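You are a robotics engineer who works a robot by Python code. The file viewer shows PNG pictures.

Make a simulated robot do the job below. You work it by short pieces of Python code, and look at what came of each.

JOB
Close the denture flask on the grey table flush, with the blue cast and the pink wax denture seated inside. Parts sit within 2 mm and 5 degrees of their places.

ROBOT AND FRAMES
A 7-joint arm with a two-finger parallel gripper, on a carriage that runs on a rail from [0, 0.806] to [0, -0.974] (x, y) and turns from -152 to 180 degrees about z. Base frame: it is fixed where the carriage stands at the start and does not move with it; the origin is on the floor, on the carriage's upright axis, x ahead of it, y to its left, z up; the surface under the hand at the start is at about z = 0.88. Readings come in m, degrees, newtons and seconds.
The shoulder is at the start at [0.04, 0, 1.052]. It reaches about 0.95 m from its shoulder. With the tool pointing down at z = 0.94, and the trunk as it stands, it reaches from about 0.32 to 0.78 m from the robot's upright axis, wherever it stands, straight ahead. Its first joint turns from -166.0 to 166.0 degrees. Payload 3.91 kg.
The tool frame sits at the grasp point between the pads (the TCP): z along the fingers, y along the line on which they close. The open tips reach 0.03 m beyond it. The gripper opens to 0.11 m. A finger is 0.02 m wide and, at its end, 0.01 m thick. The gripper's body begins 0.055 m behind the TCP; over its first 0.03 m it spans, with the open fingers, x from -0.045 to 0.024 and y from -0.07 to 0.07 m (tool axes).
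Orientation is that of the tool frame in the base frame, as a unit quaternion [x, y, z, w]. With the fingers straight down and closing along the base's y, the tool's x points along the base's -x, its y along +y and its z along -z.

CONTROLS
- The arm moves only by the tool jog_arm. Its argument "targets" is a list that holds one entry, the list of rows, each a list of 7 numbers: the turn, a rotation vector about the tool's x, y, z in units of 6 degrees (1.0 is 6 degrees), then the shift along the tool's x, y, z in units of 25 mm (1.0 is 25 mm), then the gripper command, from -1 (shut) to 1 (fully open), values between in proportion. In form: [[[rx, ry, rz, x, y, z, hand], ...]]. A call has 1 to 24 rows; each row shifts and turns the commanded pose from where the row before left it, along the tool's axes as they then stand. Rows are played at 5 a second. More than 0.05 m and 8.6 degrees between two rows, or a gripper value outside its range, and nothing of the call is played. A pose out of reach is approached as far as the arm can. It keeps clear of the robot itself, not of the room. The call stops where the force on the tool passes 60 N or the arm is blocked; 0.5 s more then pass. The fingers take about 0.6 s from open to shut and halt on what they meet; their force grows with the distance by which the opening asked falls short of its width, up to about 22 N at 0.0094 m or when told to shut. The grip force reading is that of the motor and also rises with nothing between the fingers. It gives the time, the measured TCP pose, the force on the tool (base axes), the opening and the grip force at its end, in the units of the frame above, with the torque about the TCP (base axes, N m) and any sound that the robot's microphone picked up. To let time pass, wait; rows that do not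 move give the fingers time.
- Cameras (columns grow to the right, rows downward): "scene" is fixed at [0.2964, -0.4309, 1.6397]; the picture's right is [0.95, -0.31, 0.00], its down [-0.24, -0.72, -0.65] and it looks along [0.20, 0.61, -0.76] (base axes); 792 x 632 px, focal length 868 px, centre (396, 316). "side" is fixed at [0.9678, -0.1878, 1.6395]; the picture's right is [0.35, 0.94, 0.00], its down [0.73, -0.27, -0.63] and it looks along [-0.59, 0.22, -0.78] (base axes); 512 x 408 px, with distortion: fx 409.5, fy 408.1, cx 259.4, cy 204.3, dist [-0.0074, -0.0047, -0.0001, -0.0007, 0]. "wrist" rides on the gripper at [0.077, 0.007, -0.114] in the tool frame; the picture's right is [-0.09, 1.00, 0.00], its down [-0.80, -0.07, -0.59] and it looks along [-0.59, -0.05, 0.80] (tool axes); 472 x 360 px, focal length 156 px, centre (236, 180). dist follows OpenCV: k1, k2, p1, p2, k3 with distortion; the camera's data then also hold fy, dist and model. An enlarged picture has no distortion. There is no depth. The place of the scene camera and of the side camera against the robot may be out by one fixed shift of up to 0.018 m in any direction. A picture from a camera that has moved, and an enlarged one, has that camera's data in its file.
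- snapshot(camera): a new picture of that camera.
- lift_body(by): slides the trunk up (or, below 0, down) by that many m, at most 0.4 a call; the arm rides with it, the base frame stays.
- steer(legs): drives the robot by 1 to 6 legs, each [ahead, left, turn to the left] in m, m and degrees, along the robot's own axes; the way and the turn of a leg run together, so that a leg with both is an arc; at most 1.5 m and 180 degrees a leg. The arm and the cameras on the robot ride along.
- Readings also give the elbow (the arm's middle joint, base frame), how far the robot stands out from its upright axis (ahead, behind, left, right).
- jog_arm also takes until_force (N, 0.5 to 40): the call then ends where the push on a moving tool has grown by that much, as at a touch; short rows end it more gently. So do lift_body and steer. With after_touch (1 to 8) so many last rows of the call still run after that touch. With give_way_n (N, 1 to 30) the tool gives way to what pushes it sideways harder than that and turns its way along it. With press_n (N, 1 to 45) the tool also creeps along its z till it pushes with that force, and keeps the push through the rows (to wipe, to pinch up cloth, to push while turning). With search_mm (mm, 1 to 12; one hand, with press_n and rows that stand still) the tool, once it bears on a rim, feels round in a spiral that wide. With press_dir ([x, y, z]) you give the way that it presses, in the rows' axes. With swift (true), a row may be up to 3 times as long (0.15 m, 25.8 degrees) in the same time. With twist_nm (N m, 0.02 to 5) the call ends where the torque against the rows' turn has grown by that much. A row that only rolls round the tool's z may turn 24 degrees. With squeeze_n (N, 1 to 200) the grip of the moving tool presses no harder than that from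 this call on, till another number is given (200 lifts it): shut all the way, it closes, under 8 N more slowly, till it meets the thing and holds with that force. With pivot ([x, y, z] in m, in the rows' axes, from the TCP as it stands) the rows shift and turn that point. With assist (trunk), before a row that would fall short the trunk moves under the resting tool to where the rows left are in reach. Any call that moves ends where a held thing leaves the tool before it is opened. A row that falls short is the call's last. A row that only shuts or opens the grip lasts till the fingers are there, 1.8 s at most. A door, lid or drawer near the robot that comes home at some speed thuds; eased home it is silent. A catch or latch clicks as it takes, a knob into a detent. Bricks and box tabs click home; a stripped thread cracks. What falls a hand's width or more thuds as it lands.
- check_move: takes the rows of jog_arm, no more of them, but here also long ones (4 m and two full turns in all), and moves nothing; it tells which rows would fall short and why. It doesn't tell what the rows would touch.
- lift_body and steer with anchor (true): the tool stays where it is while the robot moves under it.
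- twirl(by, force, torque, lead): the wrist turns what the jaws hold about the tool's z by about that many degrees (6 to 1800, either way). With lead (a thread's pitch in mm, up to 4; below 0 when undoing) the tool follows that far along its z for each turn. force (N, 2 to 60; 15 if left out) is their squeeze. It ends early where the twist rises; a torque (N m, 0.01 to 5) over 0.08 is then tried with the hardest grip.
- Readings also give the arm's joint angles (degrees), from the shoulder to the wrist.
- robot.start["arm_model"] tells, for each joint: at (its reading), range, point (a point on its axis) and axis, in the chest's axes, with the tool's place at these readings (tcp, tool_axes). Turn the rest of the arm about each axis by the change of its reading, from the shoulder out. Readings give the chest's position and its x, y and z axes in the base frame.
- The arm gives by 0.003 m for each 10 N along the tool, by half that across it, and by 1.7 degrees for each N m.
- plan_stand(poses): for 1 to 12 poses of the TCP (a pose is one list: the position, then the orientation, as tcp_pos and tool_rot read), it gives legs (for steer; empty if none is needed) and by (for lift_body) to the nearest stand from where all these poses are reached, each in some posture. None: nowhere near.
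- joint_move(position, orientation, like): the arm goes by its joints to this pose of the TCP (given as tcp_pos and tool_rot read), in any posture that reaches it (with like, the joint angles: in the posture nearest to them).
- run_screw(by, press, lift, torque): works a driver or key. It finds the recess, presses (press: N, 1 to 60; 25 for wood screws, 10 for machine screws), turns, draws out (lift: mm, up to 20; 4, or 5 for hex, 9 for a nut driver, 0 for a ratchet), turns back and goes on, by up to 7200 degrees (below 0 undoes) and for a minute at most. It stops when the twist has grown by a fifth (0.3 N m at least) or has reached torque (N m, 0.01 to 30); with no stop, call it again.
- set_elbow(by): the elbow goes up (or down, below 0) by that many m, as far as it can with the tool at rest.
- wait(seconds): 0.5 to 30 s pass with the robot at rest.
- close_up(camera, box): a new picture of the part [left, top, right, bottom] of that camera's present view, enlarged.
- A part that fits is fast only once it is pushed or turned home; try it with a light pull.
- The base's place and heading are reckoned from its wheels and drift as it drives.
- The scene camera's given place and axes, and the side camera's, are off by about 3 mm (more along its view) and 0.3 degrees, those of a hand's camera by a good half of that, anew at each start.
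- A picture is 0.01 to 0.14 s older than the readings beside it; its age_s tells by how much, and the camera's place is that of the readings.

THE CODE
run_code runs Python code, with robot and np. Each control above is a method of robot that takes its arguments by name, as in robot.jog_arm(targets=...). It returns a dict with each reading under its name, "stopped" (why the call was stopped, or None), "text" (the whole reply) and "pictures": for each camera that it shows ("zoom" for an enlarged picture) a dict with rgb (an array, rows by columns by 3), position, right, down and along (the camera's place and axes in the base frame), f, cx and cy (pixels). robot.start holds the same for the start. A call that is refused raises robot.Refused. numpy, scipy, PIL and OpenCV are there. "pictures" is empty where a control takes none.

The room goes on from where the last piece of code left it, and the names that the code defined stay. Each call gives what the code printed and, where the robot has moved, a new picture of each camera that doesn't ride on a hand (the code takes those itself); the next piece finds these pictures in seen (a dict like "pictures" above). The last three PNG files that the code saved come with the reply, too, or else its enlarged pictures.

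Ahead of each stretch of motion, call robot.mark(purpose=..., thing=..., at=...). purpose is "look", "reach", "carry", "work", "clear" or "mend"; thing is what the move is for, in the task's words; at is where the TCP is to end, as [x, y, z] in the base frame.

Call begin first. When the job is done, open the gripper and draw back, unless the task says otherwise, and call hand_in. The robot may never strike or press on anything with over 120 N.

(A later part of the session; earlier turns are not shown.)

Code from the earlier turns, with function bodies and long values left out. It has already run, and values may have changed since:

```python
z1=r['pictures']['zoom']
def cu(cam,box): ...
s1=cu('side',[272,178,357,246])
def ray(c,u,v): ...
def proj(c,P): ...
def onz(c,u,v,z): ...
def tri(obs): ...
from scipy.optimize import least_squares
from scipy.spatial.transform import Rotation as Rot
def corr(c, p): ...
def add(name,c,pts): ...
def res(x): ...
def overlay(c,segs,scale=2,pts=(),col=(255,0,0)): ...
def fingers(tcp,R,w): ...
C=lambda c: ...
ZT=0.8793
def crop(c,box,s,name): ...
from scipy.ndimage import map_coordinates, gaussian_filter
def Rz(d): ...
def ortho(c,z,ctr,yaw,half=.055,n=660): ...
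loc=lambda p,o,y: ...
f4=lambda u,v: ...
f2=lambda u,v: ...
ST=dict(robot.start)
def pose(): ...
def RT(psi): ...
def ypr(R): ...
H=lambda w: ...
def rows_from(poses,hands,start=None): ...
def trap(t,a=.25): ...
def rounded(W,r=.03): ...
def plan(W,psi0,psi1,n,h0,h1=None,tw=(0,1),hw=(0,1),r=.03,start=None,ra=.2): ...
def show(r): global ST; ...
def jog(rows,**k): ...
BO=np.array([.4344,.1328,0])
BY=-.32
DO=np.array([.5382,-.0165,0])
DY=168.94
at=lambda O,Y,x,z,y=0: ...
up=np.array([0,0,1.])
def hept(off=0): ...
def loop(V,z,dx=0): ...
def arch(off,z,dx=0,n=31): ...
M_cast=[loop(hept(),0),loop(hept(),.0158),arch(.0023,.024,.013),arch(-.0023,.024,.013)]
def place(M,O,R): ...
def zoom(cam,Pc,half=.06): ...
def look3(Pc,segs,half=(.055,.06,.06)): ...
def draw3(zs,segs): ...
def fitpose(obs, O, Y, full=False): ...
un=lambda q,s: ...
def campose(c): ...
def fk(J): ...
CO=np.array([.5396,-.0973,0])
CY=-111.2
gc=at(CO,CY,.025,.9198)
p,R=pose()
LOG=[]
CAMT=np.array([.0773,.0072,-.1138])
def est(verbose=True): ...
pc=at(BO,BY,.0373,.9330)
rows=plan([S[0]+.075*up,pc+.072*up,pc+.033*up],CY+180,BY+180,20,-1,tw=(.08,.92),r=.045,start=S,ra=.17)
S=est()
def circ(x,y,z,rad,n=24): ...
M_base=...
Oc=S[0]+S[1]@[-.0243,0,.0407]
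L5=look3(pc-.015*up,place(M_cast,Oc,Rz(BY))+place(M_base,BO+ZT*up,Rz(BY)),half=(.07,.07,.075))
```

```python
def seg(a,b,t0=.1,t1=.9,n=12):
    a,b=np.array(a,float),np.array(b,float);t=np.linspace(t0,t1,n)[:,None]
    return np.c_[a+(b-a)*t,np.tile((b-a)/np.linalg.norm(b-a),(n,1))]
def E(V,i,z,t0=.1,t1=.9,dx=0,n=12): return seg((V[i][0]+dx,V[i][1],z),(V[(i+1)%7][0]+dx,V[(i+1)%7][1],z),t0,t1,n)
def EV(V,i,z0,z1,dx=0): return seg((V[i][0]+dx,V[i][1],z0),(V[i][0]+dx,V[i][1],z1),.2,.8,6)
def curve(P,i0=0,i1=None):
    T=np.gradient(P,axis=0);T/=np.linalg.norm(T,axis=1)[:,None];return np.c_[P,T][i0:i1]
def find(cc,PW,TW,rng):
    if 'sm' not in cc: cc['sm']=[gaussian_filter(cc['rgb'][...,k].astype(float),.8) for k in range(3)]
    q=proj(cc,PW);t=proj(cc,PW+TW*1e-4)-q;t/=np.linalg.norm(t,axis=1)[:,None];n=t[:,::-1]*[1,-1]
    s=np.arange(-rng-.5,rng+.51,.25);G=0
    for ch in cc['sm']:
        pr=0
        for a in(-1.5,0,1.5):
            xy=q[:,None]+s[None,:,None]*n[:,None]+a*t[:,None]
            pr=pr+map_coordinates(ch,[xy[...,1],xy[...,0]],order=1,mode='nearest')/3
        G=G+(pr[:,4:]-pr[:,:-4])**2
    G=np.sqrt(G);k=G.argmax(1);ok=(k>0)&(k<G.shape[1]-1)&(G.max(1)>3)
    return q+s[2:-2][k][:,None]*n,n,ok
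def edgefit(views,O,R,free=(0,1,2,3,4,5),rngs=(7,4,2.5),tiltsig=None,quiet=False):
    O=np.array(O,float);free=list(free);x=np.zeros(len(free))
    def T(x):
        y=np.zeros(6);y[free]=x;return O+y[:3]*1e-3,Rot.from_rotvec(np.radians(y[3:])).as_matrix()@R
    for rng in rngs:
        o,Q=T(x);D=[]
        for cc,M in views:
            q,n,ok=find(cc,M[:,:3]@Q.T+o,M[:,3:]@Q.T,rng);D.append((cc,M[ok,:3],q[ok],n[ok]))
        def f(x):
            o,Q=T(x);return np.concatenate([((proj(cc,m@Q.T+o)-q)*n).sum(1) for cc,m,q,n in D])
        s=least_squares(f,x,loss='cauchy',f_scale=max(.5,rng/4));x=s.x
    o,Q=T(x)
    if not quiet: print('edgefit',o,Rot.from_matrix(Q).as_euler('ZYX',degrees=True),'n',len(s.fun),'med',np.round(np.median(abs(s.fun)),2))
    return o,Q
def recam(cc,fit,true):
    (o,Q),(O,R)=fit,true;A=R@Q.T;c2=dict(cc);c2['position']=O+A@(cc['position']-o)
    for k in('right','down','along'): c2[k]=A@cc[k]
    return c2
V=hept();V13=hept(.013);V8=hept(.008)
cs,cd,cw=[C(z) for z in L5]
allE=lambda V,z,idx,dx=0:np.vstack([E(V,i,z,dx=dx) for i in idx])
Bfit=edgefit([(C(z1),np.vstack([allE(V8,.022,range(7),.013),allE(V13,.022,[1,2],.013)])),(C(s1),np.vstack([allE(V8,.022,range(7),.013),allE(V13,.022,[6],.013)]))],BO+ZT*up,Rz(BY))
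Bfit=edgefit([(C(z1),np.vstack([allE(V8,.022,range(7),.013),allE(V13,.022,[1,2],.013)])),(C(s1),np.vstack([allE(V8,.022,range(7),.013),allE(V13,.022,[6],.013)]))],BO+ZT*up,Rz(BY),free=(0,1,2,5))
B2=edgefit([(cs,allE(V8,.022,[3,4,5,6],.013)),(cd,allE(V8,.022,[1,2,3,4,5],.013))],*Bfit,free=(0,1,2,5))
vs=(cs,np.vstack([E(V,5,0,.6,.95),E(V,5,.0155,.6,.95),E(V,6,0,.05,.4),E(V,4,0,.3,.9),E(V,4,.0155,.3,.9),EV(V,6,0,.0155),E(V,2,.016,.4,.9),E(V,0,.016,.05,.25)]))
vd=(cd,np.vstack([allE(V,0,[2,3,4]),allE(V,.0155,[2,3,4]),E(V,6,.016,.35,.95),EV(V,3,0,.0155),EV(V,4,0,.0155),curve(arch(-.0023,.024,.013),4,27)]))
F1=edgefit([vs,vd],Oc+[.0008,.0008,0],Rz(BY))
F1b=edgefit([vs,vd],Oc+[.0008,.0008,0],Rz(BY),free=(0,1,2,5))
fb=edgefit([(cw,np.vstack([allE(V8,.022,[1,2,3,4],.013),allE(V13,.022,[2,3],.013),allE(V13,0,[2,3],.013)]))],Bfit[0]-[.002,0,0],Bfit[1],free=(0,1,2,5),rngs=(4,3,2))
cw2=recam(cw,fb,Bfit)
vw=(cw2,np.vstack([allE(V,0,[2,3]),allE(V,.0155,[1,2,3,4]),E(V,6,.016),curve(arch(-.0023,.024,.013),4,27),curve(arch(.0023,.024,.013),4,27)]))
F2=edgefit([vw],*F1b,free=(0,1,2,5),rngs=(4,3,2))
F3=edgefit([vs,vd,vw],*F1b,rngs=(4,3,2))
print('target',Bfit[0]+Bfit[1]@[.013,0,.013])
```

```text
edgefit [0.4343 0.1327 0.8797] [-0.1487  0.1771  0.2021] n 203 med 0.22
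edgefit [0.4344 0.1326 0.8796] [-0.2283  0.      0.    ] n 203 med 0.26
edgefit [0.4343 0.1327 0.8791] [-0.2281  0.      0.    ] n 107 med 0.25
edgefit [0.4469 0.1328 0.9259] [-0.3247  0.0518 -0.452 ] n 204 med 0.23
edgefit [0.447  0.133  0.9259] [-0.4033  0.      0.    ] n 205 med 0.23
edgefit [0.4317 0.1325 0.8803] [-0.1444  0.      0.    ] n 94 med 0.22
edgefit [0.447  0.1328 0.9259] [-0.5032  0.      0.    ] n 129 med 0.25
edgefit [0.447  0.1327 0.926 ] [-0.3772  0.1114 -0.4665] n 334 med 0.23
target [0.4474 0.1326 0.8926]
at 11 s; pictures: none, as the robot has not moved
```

```python
BO=np.array([.43435,.13268,0]);BY=-.23
def align_rows(S,fit,Ot,Rt,ctr,dzs,hand,nal=3):
    # bring object (pose fit) onto vertical line through target, descending by dzs
    o,Q=fit;c0=o+Q@ctr;ct=Ot+Rt@ctr;rv=Rot.from_matrix(Rt@Q.T).as_rotvec()
    print('corr mm',(ct-c0)*1000,'deg',np.degrees(rv))
    poses=[];z=0
    for i,dz in enumerate(dzs):
        z+=dz;u=min(1,(i+1)/nal);A=Rot.from_rotvec(rv*u).as_matrix()
        c=c0+u*(ct-c0)*[1,1,0]-z*1e-3*up
        poses.append((c+A@(S[0]-c0),A@S[1]))
    return rows_from(poses,[hand]*len(dzs),S)
Oct=at(BO,BY,.013,.8925)
rows=align_rows(S,F3,Oct,Rz(BY),np.array([.028,0,0]),[4,5,5,4.5,3.5,2.5,2,2,2,1.5,1,1,.8,.7,.5],-1)
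r=jog(rows,until_force=6)
S=est()
L6=look3(pc-.025*up,place(M_cast[1:],Oct,Rz(BY))+place(M_base[:2],BO+ZT*up,Rz(BY)),half=(.06,.06,.075))
```

```text
corr mm [  0.3806   0.0007 -33.4831] deg [ 0.4659 -0.1139  0.1468]
t 14.8 stop stopped in row 15: the force on the tool changed by as much as was asked; the commanded pose now lies on the row's line, as far along as the tool got p [0.4716 0.1328 0.9329] ypr [179.7708  -0.0005  -0.2292] F [0.1, 0.4, 0.6] T [-0.03, 0.05, 0.01] w 0.0735 gf 21.6 J [1.5, 24.9, 22.1, 115.6, -13.4, 41.7, -151.0]
   joints allow a turn about the tool's z of [360.0, -60.0]
   stopped in row 15 the force on the tool changed by as much as was asked; the commanded pose now lies on the row's line, as far along as the tool got
read [0.4716 0.1328 0.9329] [179.7708  -0.0005  -0.2292] 
fk   [0.471  0.1321 0.9327] [179.7776   0.1113  -0.2979] 
cam  [0.47   0.1325 0.9336] [179.7016   0.023   -0.398 ]
at 15 s; pictures: scene, side, a.png, b.png, c.png
```

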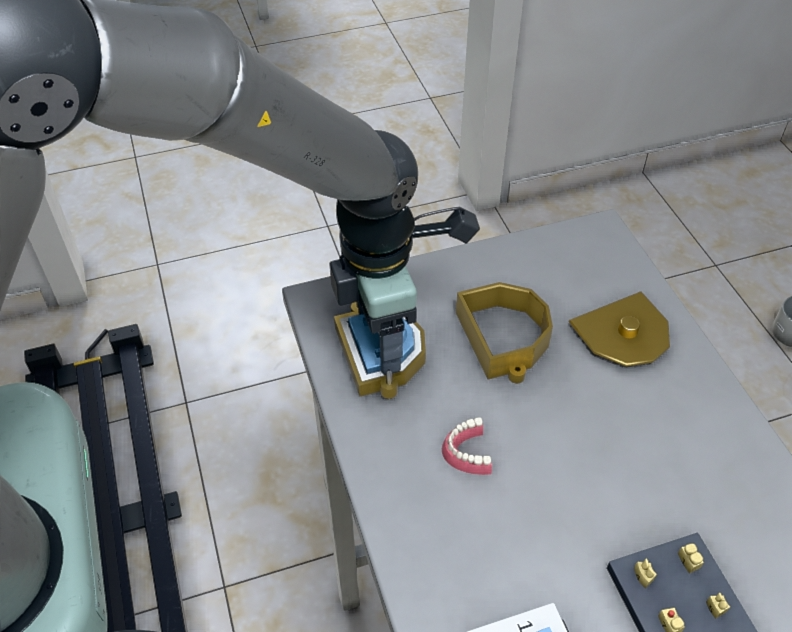

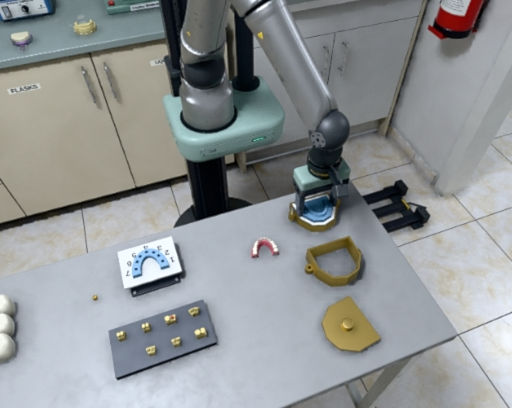

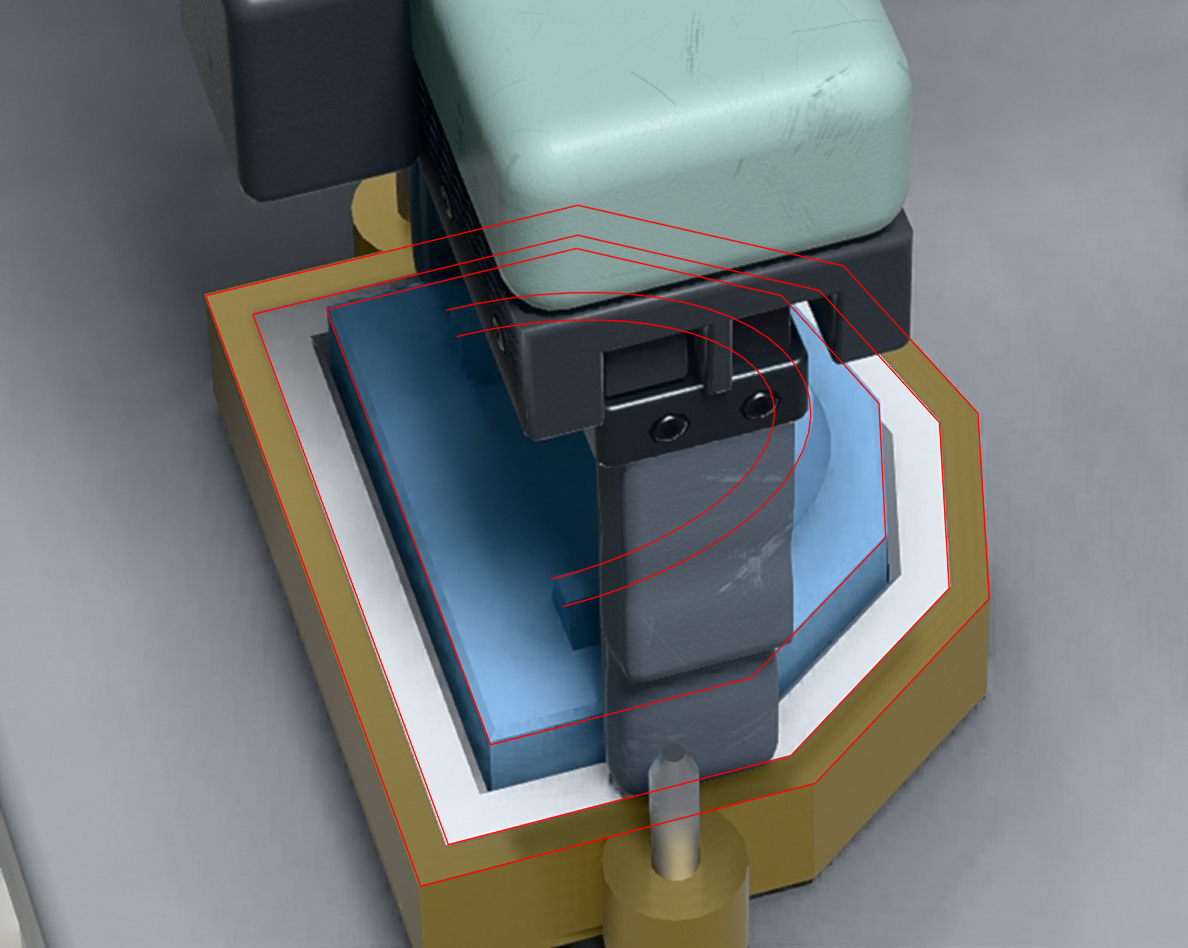

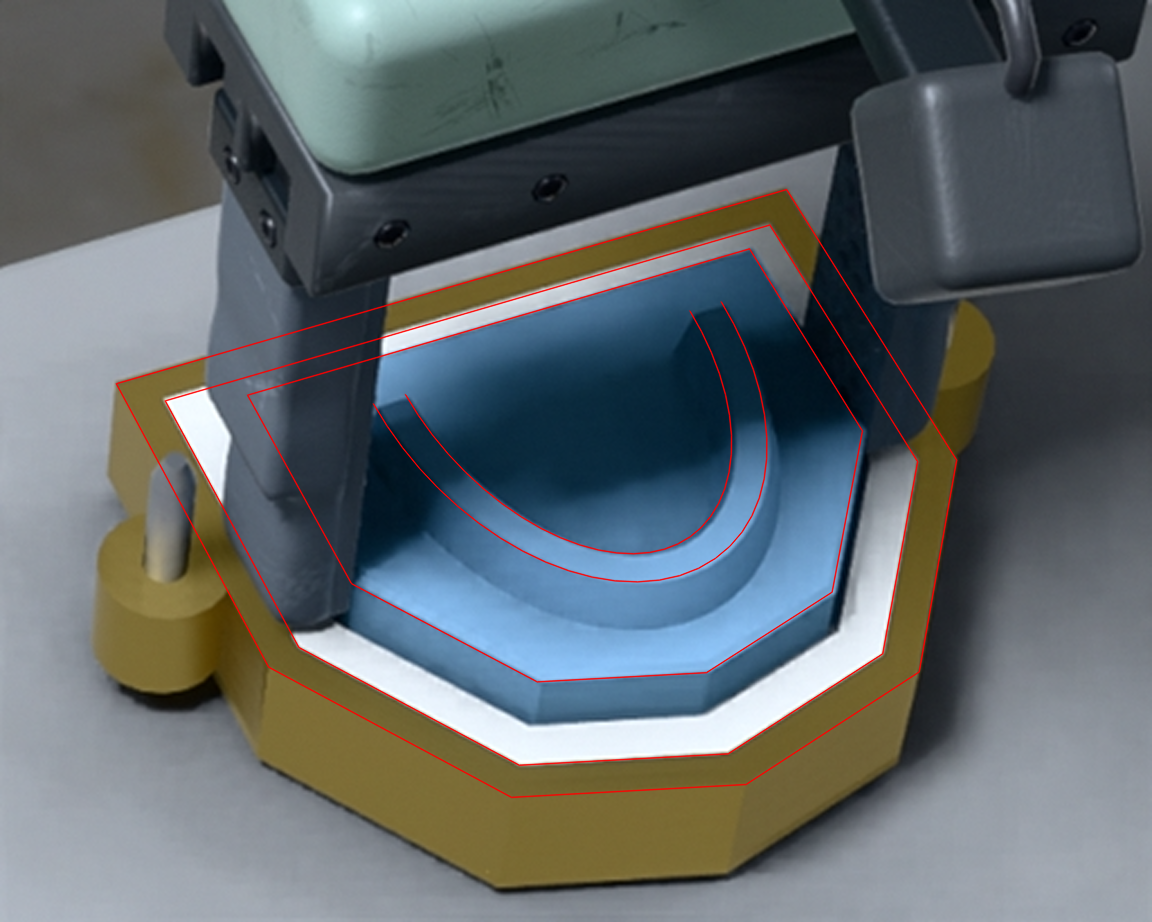

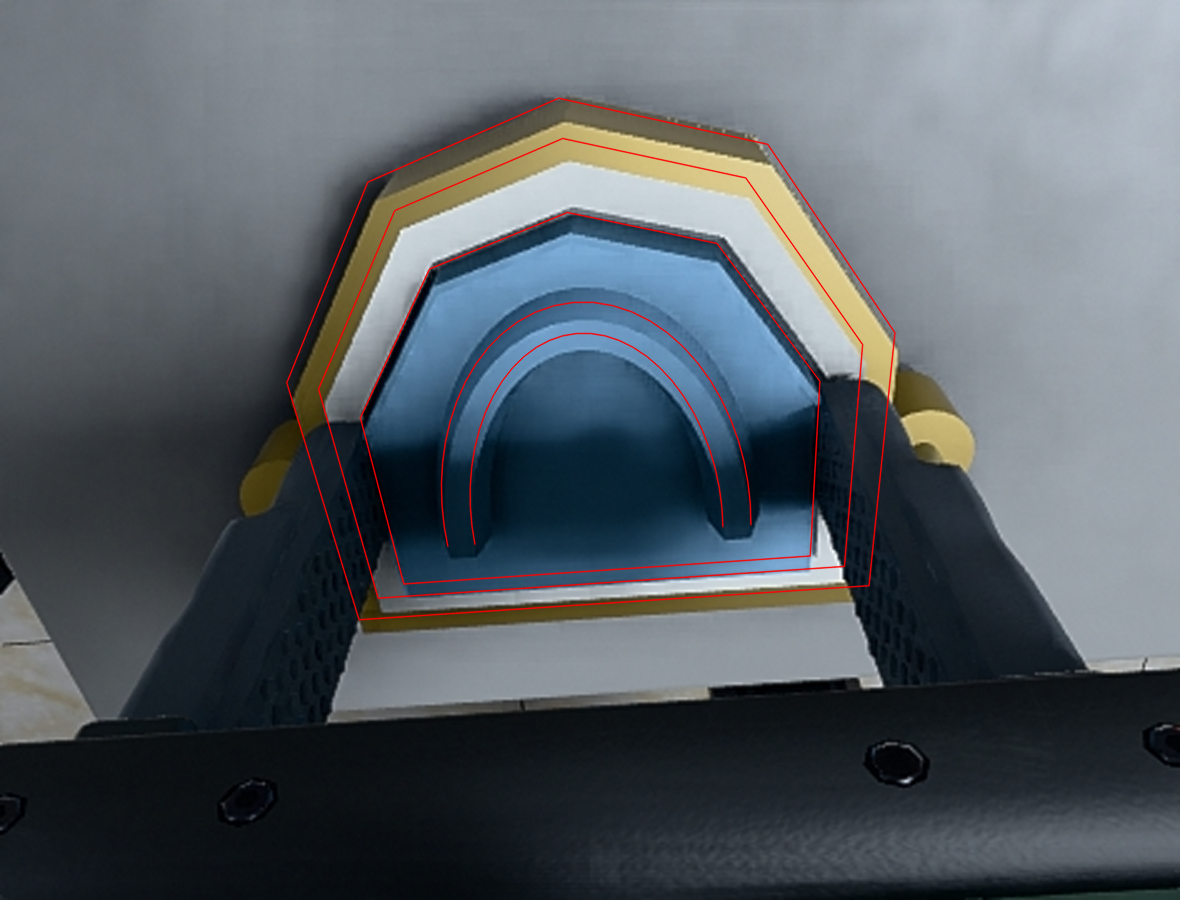

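```python
M_den=[arch(.008,0),arch(-.008,0),arch(.0047,.0113),arch(-.0047,.0113)]
za=zoom('scene',at(DO,DY,.02,.885),.045);zb=zoom('side',at(DO,DY,.02,.885),.05)
vs=(C(za),np.vstack([curve(arch(.008,0),15,30),curve(arch(-.008,0),1,11),seg((0,.031,0),(0,.0277,.0113)),seg((0,-.015,0),(0,-.0183,.0113))]))
vd=(C(zb),np.vstack([curve(arch(-.008,0),1,30),curve(arch(.008,0),25,30)]))
Df=edgefit([vs,vd],DO+ZT*up,Rz(DY),free=(0,1,5),rngs=(4,3,2))
assert np.linalg.norm(Df[0][:2]-DO[:2])<.001
DO=Df[0]*[1,1,0];DY=Rot.from_matrix(Df[1]).as_euler('ZYX',degrees=True)[0]
OFF=np.array([.0005,.0008,0])
gd=at(DO,DY,.0075,.9110)-OFF
robot.mark(purpose='clear',thing='blue cast',at=[float(a) for a in S[0]+.04*up])
hh=H(.0785)
r=jog([[0,0,0,0,0,0,hh]]+plan([S[0]+.032*up],BY+180,BY+180,3,hh,start=S))
S=est()
robot.mark(purpose='reach',thing='pink wax denture',at=[float(a) for a in gd])
r=jog(plan([S[0]+.018*up,gd+.062*up,gd+.021*up],BY+180,DY,11,hh,r=.035,start=S))
S=est();print(gd+.021*up)
L7=look3(at(DO,DY,.015,.892),place(M_den,DO+ZT*up,Rz(DY))+fingers(S[0]+OFF,S[1],ST['grip_width']))
```

```text
edgefit [ 0.5384 -0.0164  0.8793] [168.5869   0.       0.    ] n 83 med 0.51
max step mm/deg 14.222222222222133 0.13003786447389193
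t 16.2 stop None p [0.4704 0.1329 0.9655] ypr [179.7706   0.1141  -0.2294] F [0.1, 0.2, -0.2] T [0.0, -0.02, 0.03] w 0.0786 gf 0.1 J [2.8, 21.6, 23.6, 114.3, -11.5, 46.2, -152.5]
   joints allow a turn about the tool's z of [360.0, -60.0]
read [0.4704 0.1329 0.9655] [179.7706   0.1141  -0.2294] 
fk   [0.47   0.1324 0.965 ] [179.8081   0.0552  -0.2333] 
cam  [0.4694 0.1337 0.9656] [179.7403   0.0029  -0.3505]
max step mm/deg 24.35911691166554 1.2725266274919136
t 18.7 stop None p [ 0.5314 -0.017   0.9317] ypr [169.0923  -0.125   -0.1032] F [-0.6, -0.4, 0.2] T [0.01, -0.04, -0.01] w 0.0786 gf 0.1 J [15.9, 29.2, 17.6, 107.5, -11.9, 45.0, -161.1]
   joints allow a turn about the tool's z of [360.0, -50.0]
read [ 0.5314 -0.017   0.9317] [169.0923  -0.125   -0.1032] 
fk   [ 0.5311 -0.0164  0.9322] [169.1472   0.0494  -0.1095] 
cam  [ 0.5316 -0.0155  0.9326] [168.9805   0.0787  -0.2427]
[ 0.5305 -0.0158  0.932 ]
at 19 s; pictures: scene, side, a.png, b.png, c.png
```

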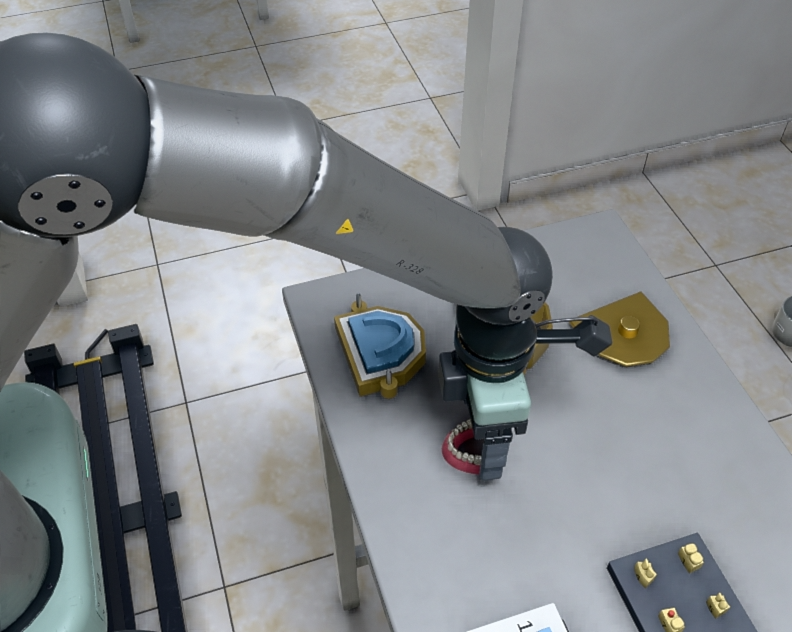

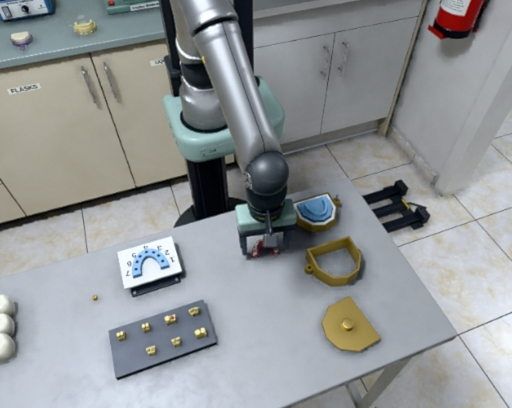

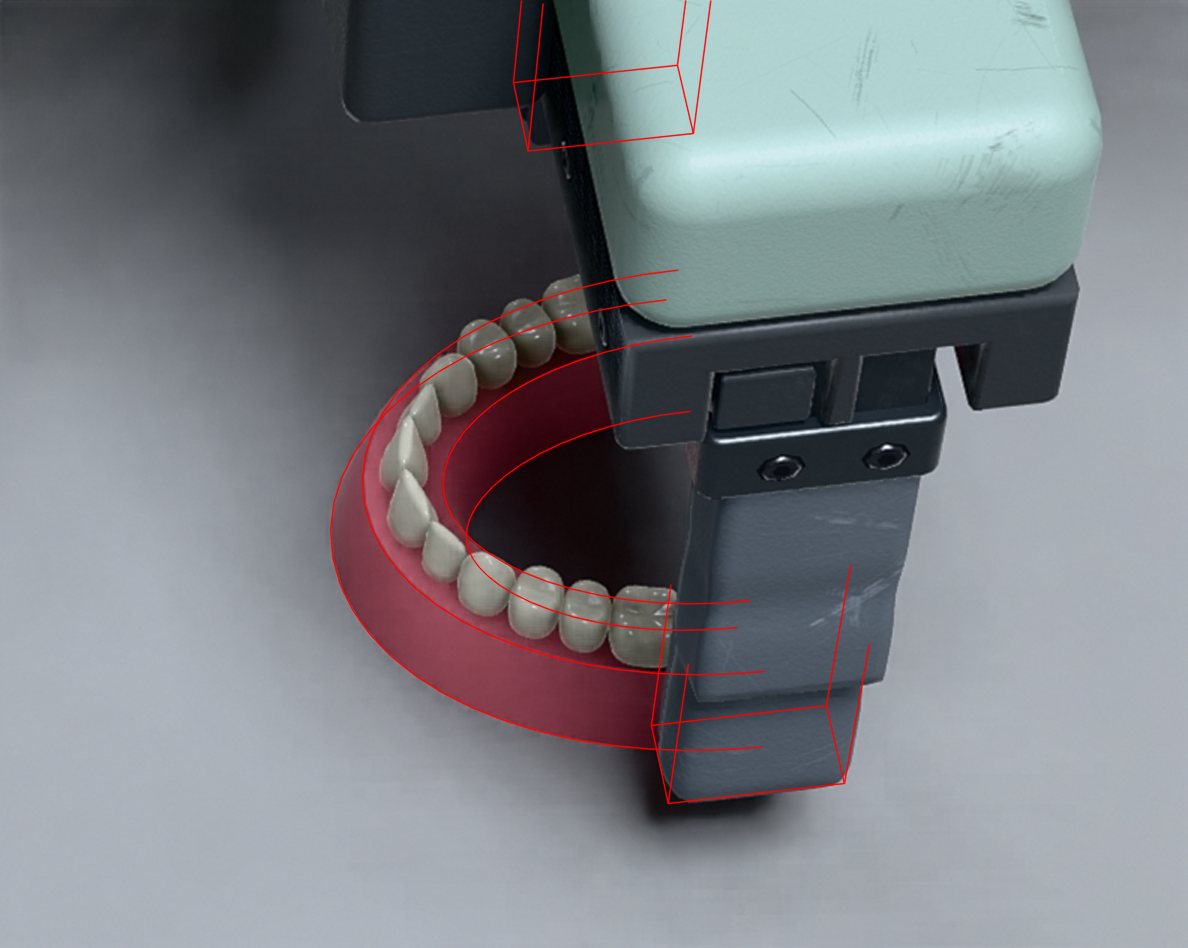

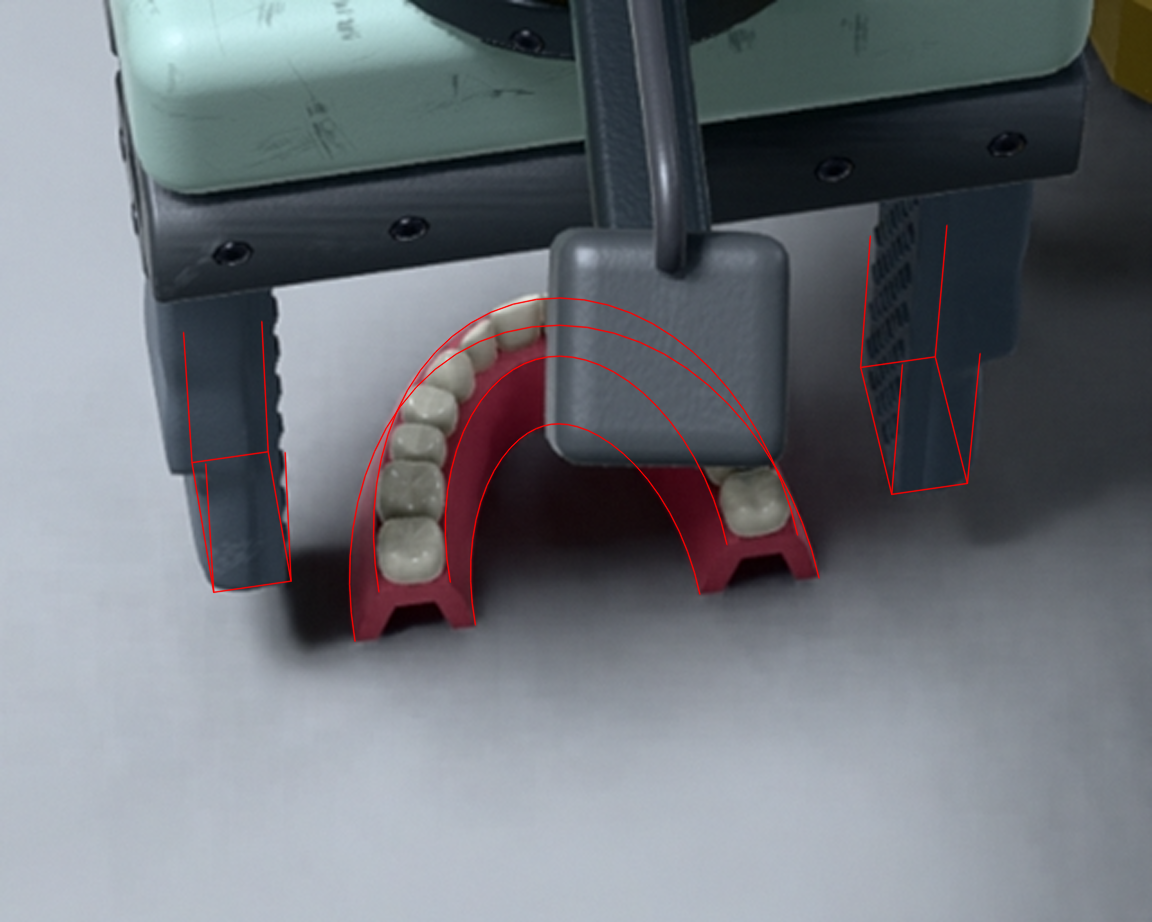

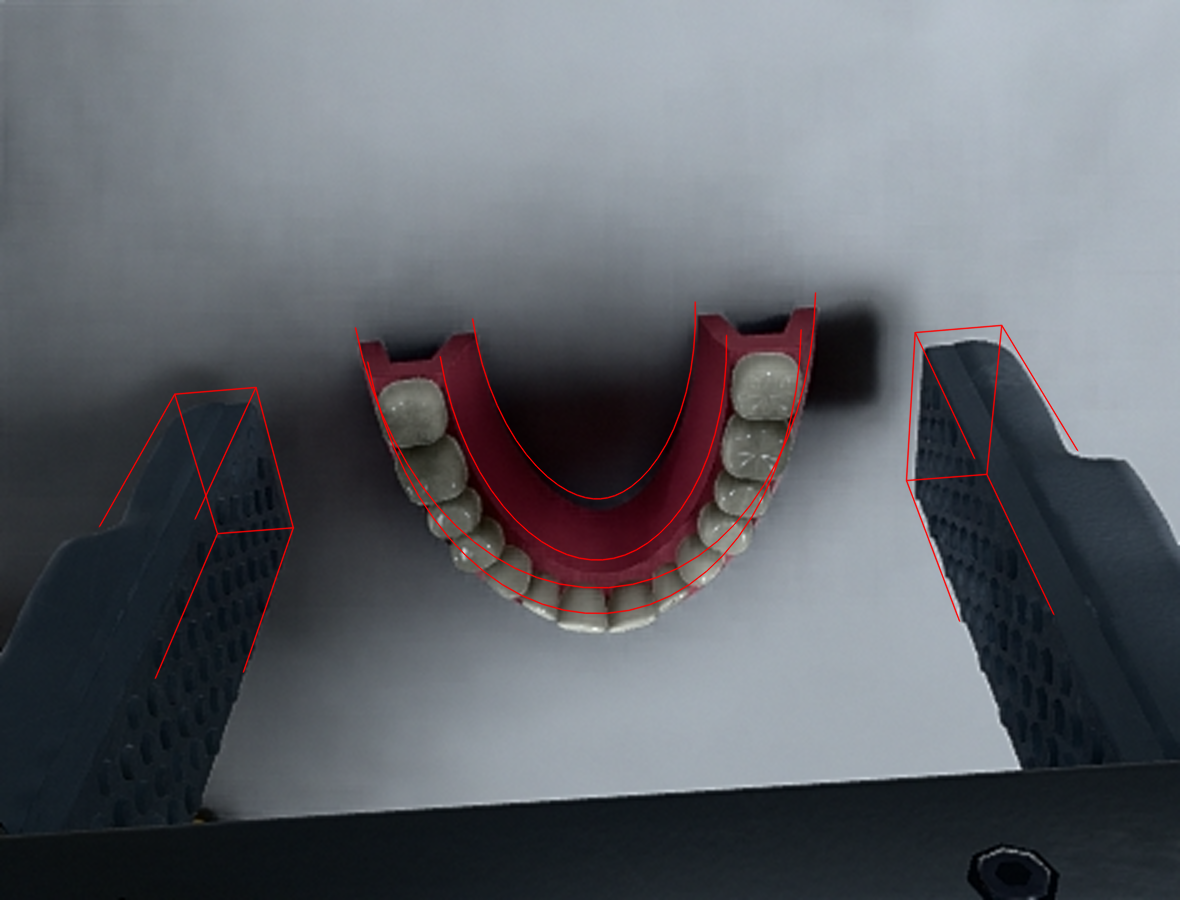

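```python
za=zoom('scene',Oct+[.03,0,.015],.06);zb=zoom('side',Oct+[.03,0,.015],.065)
ridge=np.vstack([curve(arch(-.0023,.024,.013),2,29),curve(arch(.0023,.024,.013),2,29)])
Cf=edgefit([(C(za),np.vstack([allE(V,.0158,range(7)),ridge])),(C(zb),np.vstack([allE(V,.0158,range(7)),ridge]))],Oct,Rz(BY),rngs=(3,2))
gd=at(DO,DY,.0065,.9105)-OFF
robot.mark(purpose='reach',thing='pink wax denture',at=[float(a) for a in gd])
rows=plan([gd],DY+.2,DY+.2,5,hh,H(.070),start=S)
r=jog(rows+[[0,0,0,0,0,0,-1]],squeeze_n=10)
S=est();print(gd)
L8=look3(at(DO,DY,.015,.888),place(M_den,DO+ZT*up,Rz(DY))+fingers(S[0]+OFF,S[1],ST['grip_width']))
```

```text
edgefit [0.4476 0.133  0.8929] [-0.1274  0.2503  0.1215] n 273 med 0.24
max step mm/deg 5.786458552902403 0.08407682191498042
t 21.0 stop None p [ 0.5309 -0.0157  0.9107] ypr [168.6359   0.034    0.3421] F [0.7, 1.0, 0.1] T [0.02, 0.01, 0.0] w 0.0605 gf 8.5 J [14.9, 31.5, 16.7, 107.9, -13.3, 42.5, -159.3]
   joints allow a turn about the tool's z of [360.0, -50.0]
read [ 0.5309 -0.0157  0.9107] [168.6359   0.034    0.3421] 
fk   [ 0.5322 -0.0158  0.9102] [168.6464   0.0143   0.3086] 
cam  [ 0.5321 -0.0152  0.9112] [168.5552  -0.0798   0.1757]
[ 0.5315 -0.016   0.9105]
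at 21 s; pictures: scene, side, a.png, b.png, c.png
```

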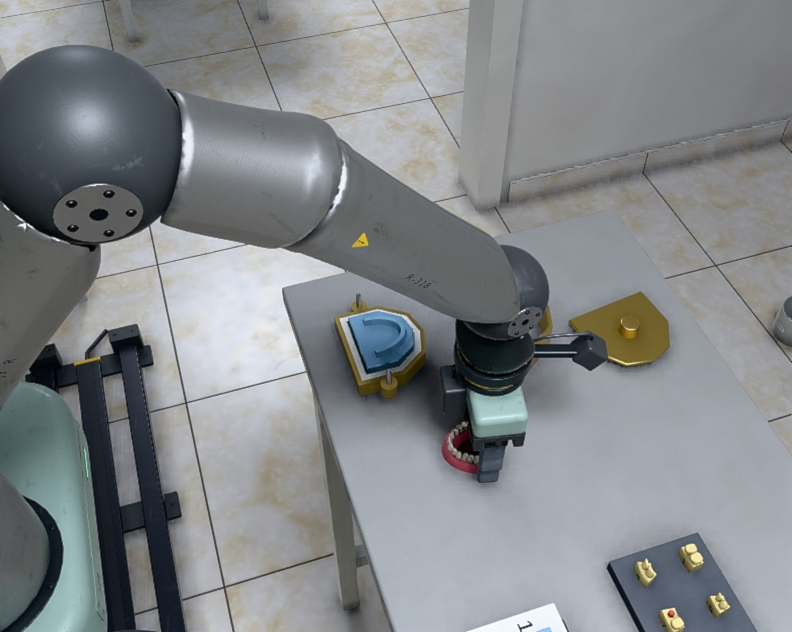

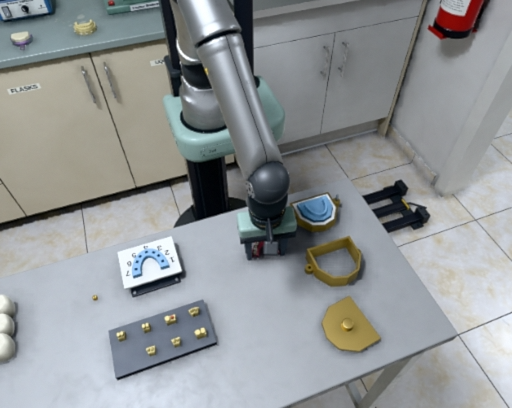

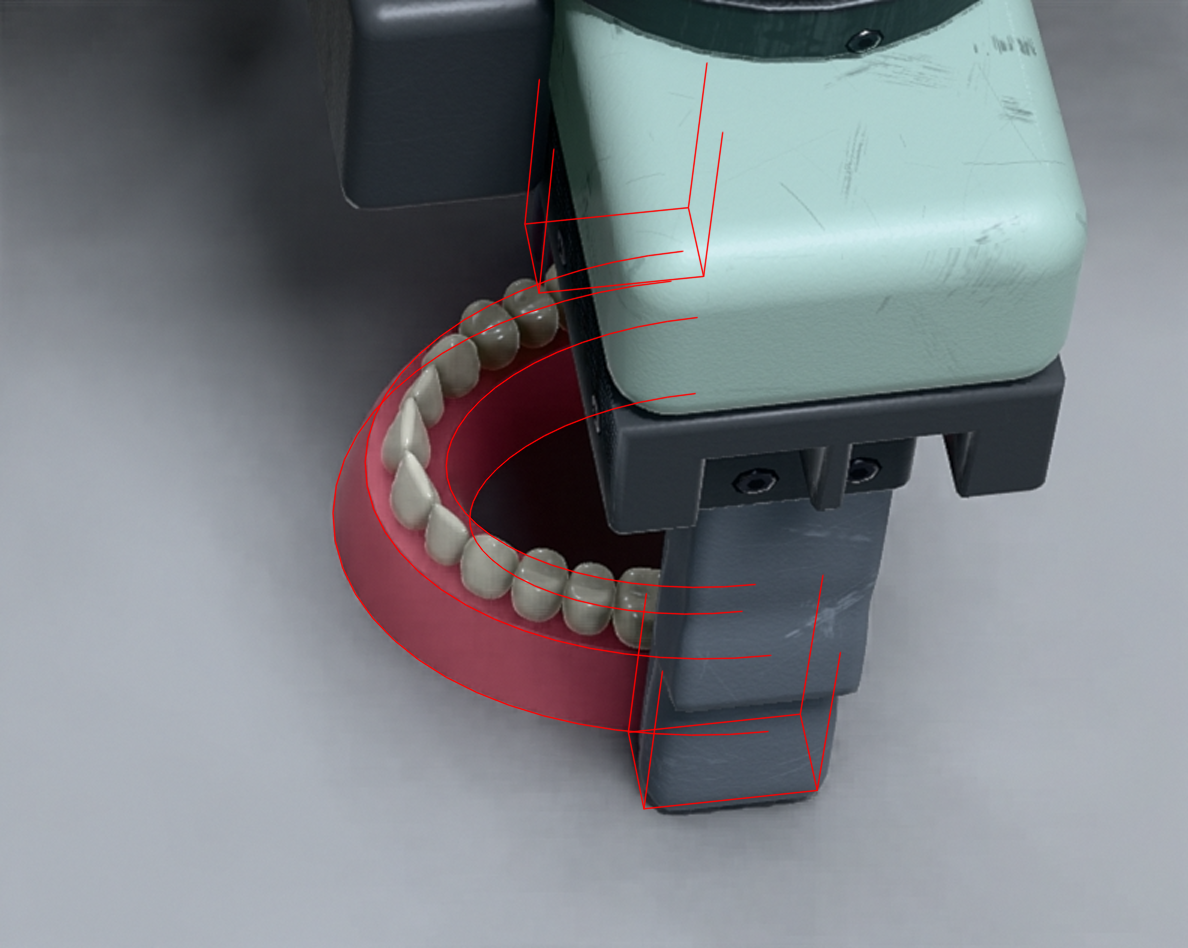

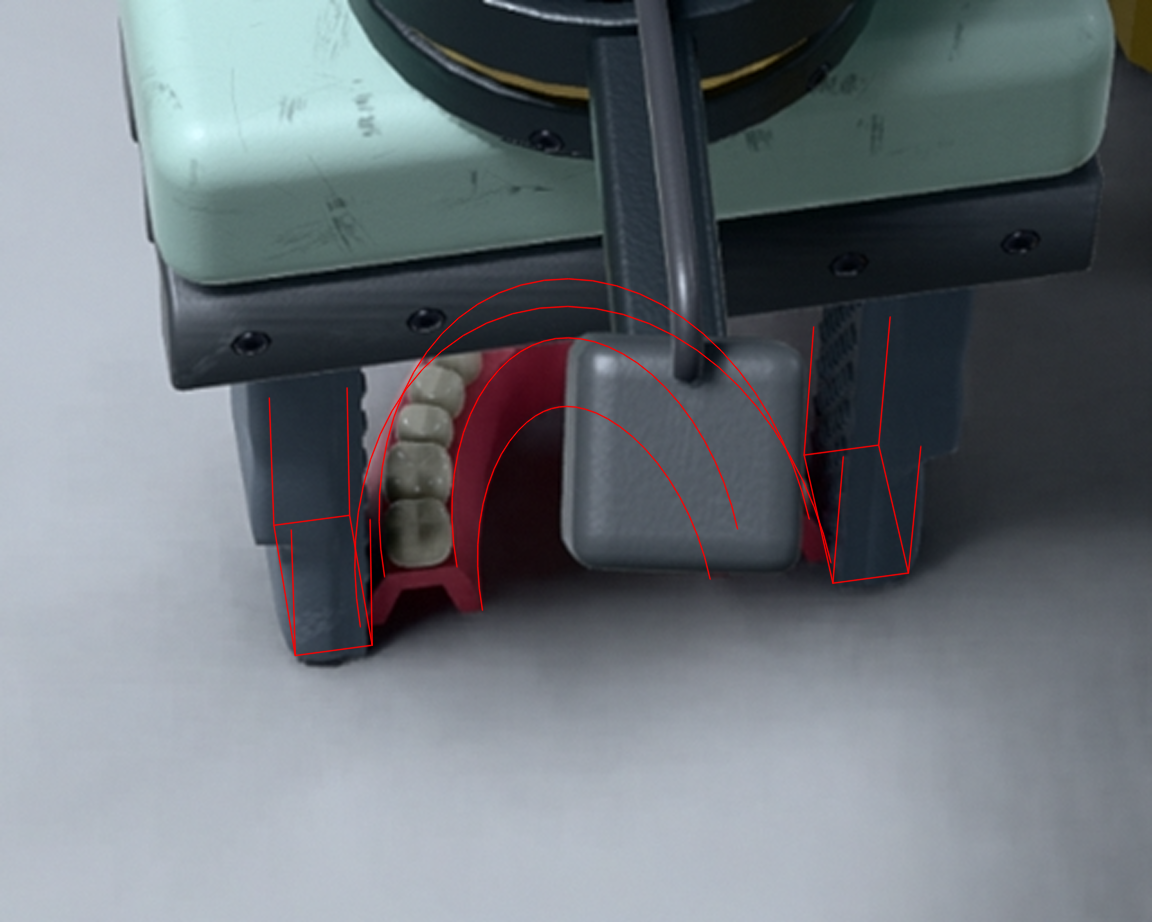

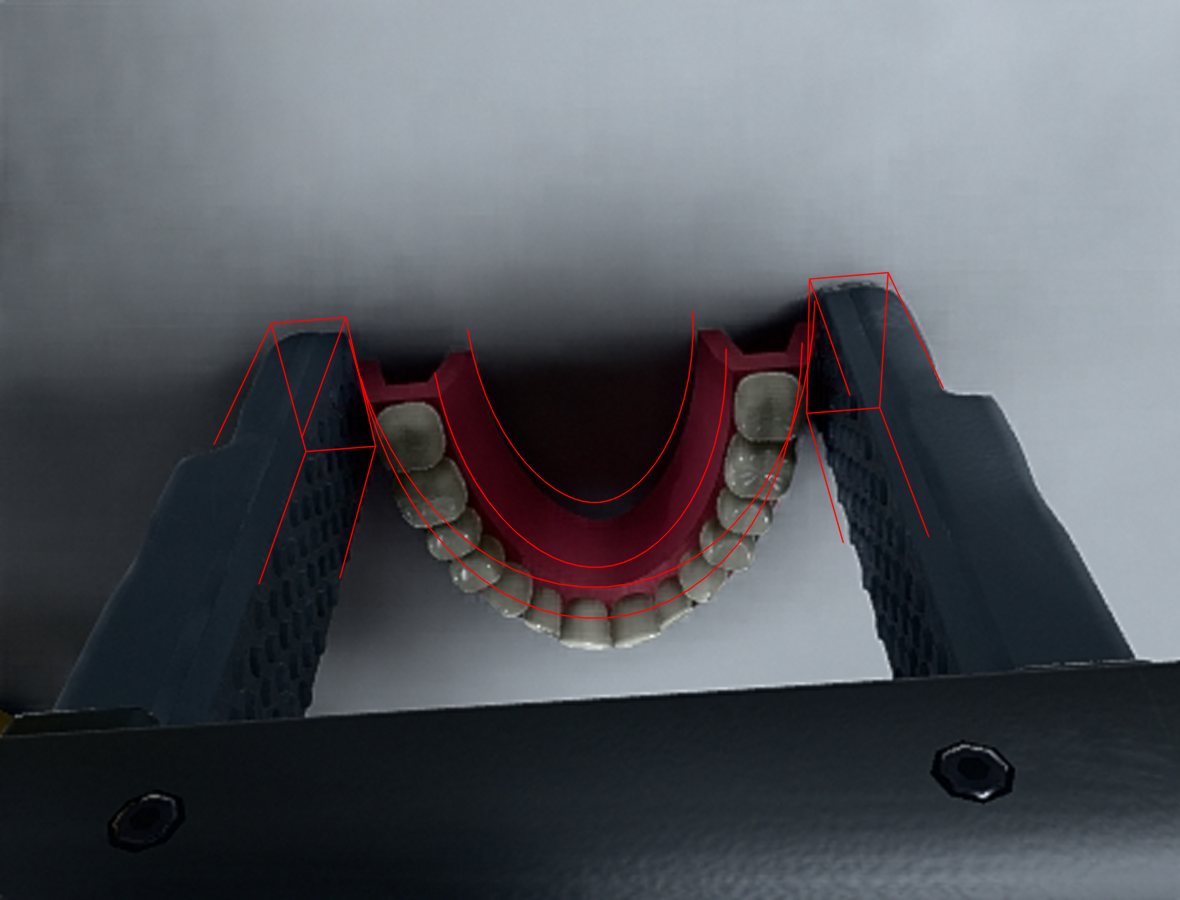

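```python
Odt=at(np.array([.4476,.1329,0]),-.15,.0131,.9087)
Din=S[1].T@(DO+ZT*up-S[0]);print(Din)
pd=Odt-RT(BY)@Din-2*OFF*[1,.6,0]
robot.mark(purpose='carry',thing='pink wax denture',at=[float(a) for a in pd])
r=jog(plan([S[0]+.025*up],DY,DY,4,-1,start=S))
S=est()
Od=S[0]+S[1]@Din
L9=look3(Od+Rz(DY)@[.015,0,.008],place(M_den,Od,Rz(DY)))
```

```text
[ 0.0066 -0.0007  0.0313]
max step mm/deg 8.333333333333414 0.08931871471205562
t 22.1 stop None p [ 0.5323 -0.0156  0.9352] ypr [168.6359   0.034    0.3421] F [0.4, 0.7, -1.0] T [0.02, 0.01, -0.03] w 0.0605 gf 7.7 J [15.6, 29.1, 17.7, 107.1, -12.3, 45.7, -160.1]
   joints allow a turn about the tool's z of [360.0, -50.0]
read [ 0.5323 -0.0156  0.9352] [168.6359   0.034    0.3421] 
fk   [ 0.5321 -0.0147  0.9351] [168.7556  -0.023    0.2765] 
cam  [ 0.5326 -0.0138  0.9351] [168.6055  -0.0302   0.1673]
at 22 s; pictures: scene, side, a.png, b.png, c.png
```

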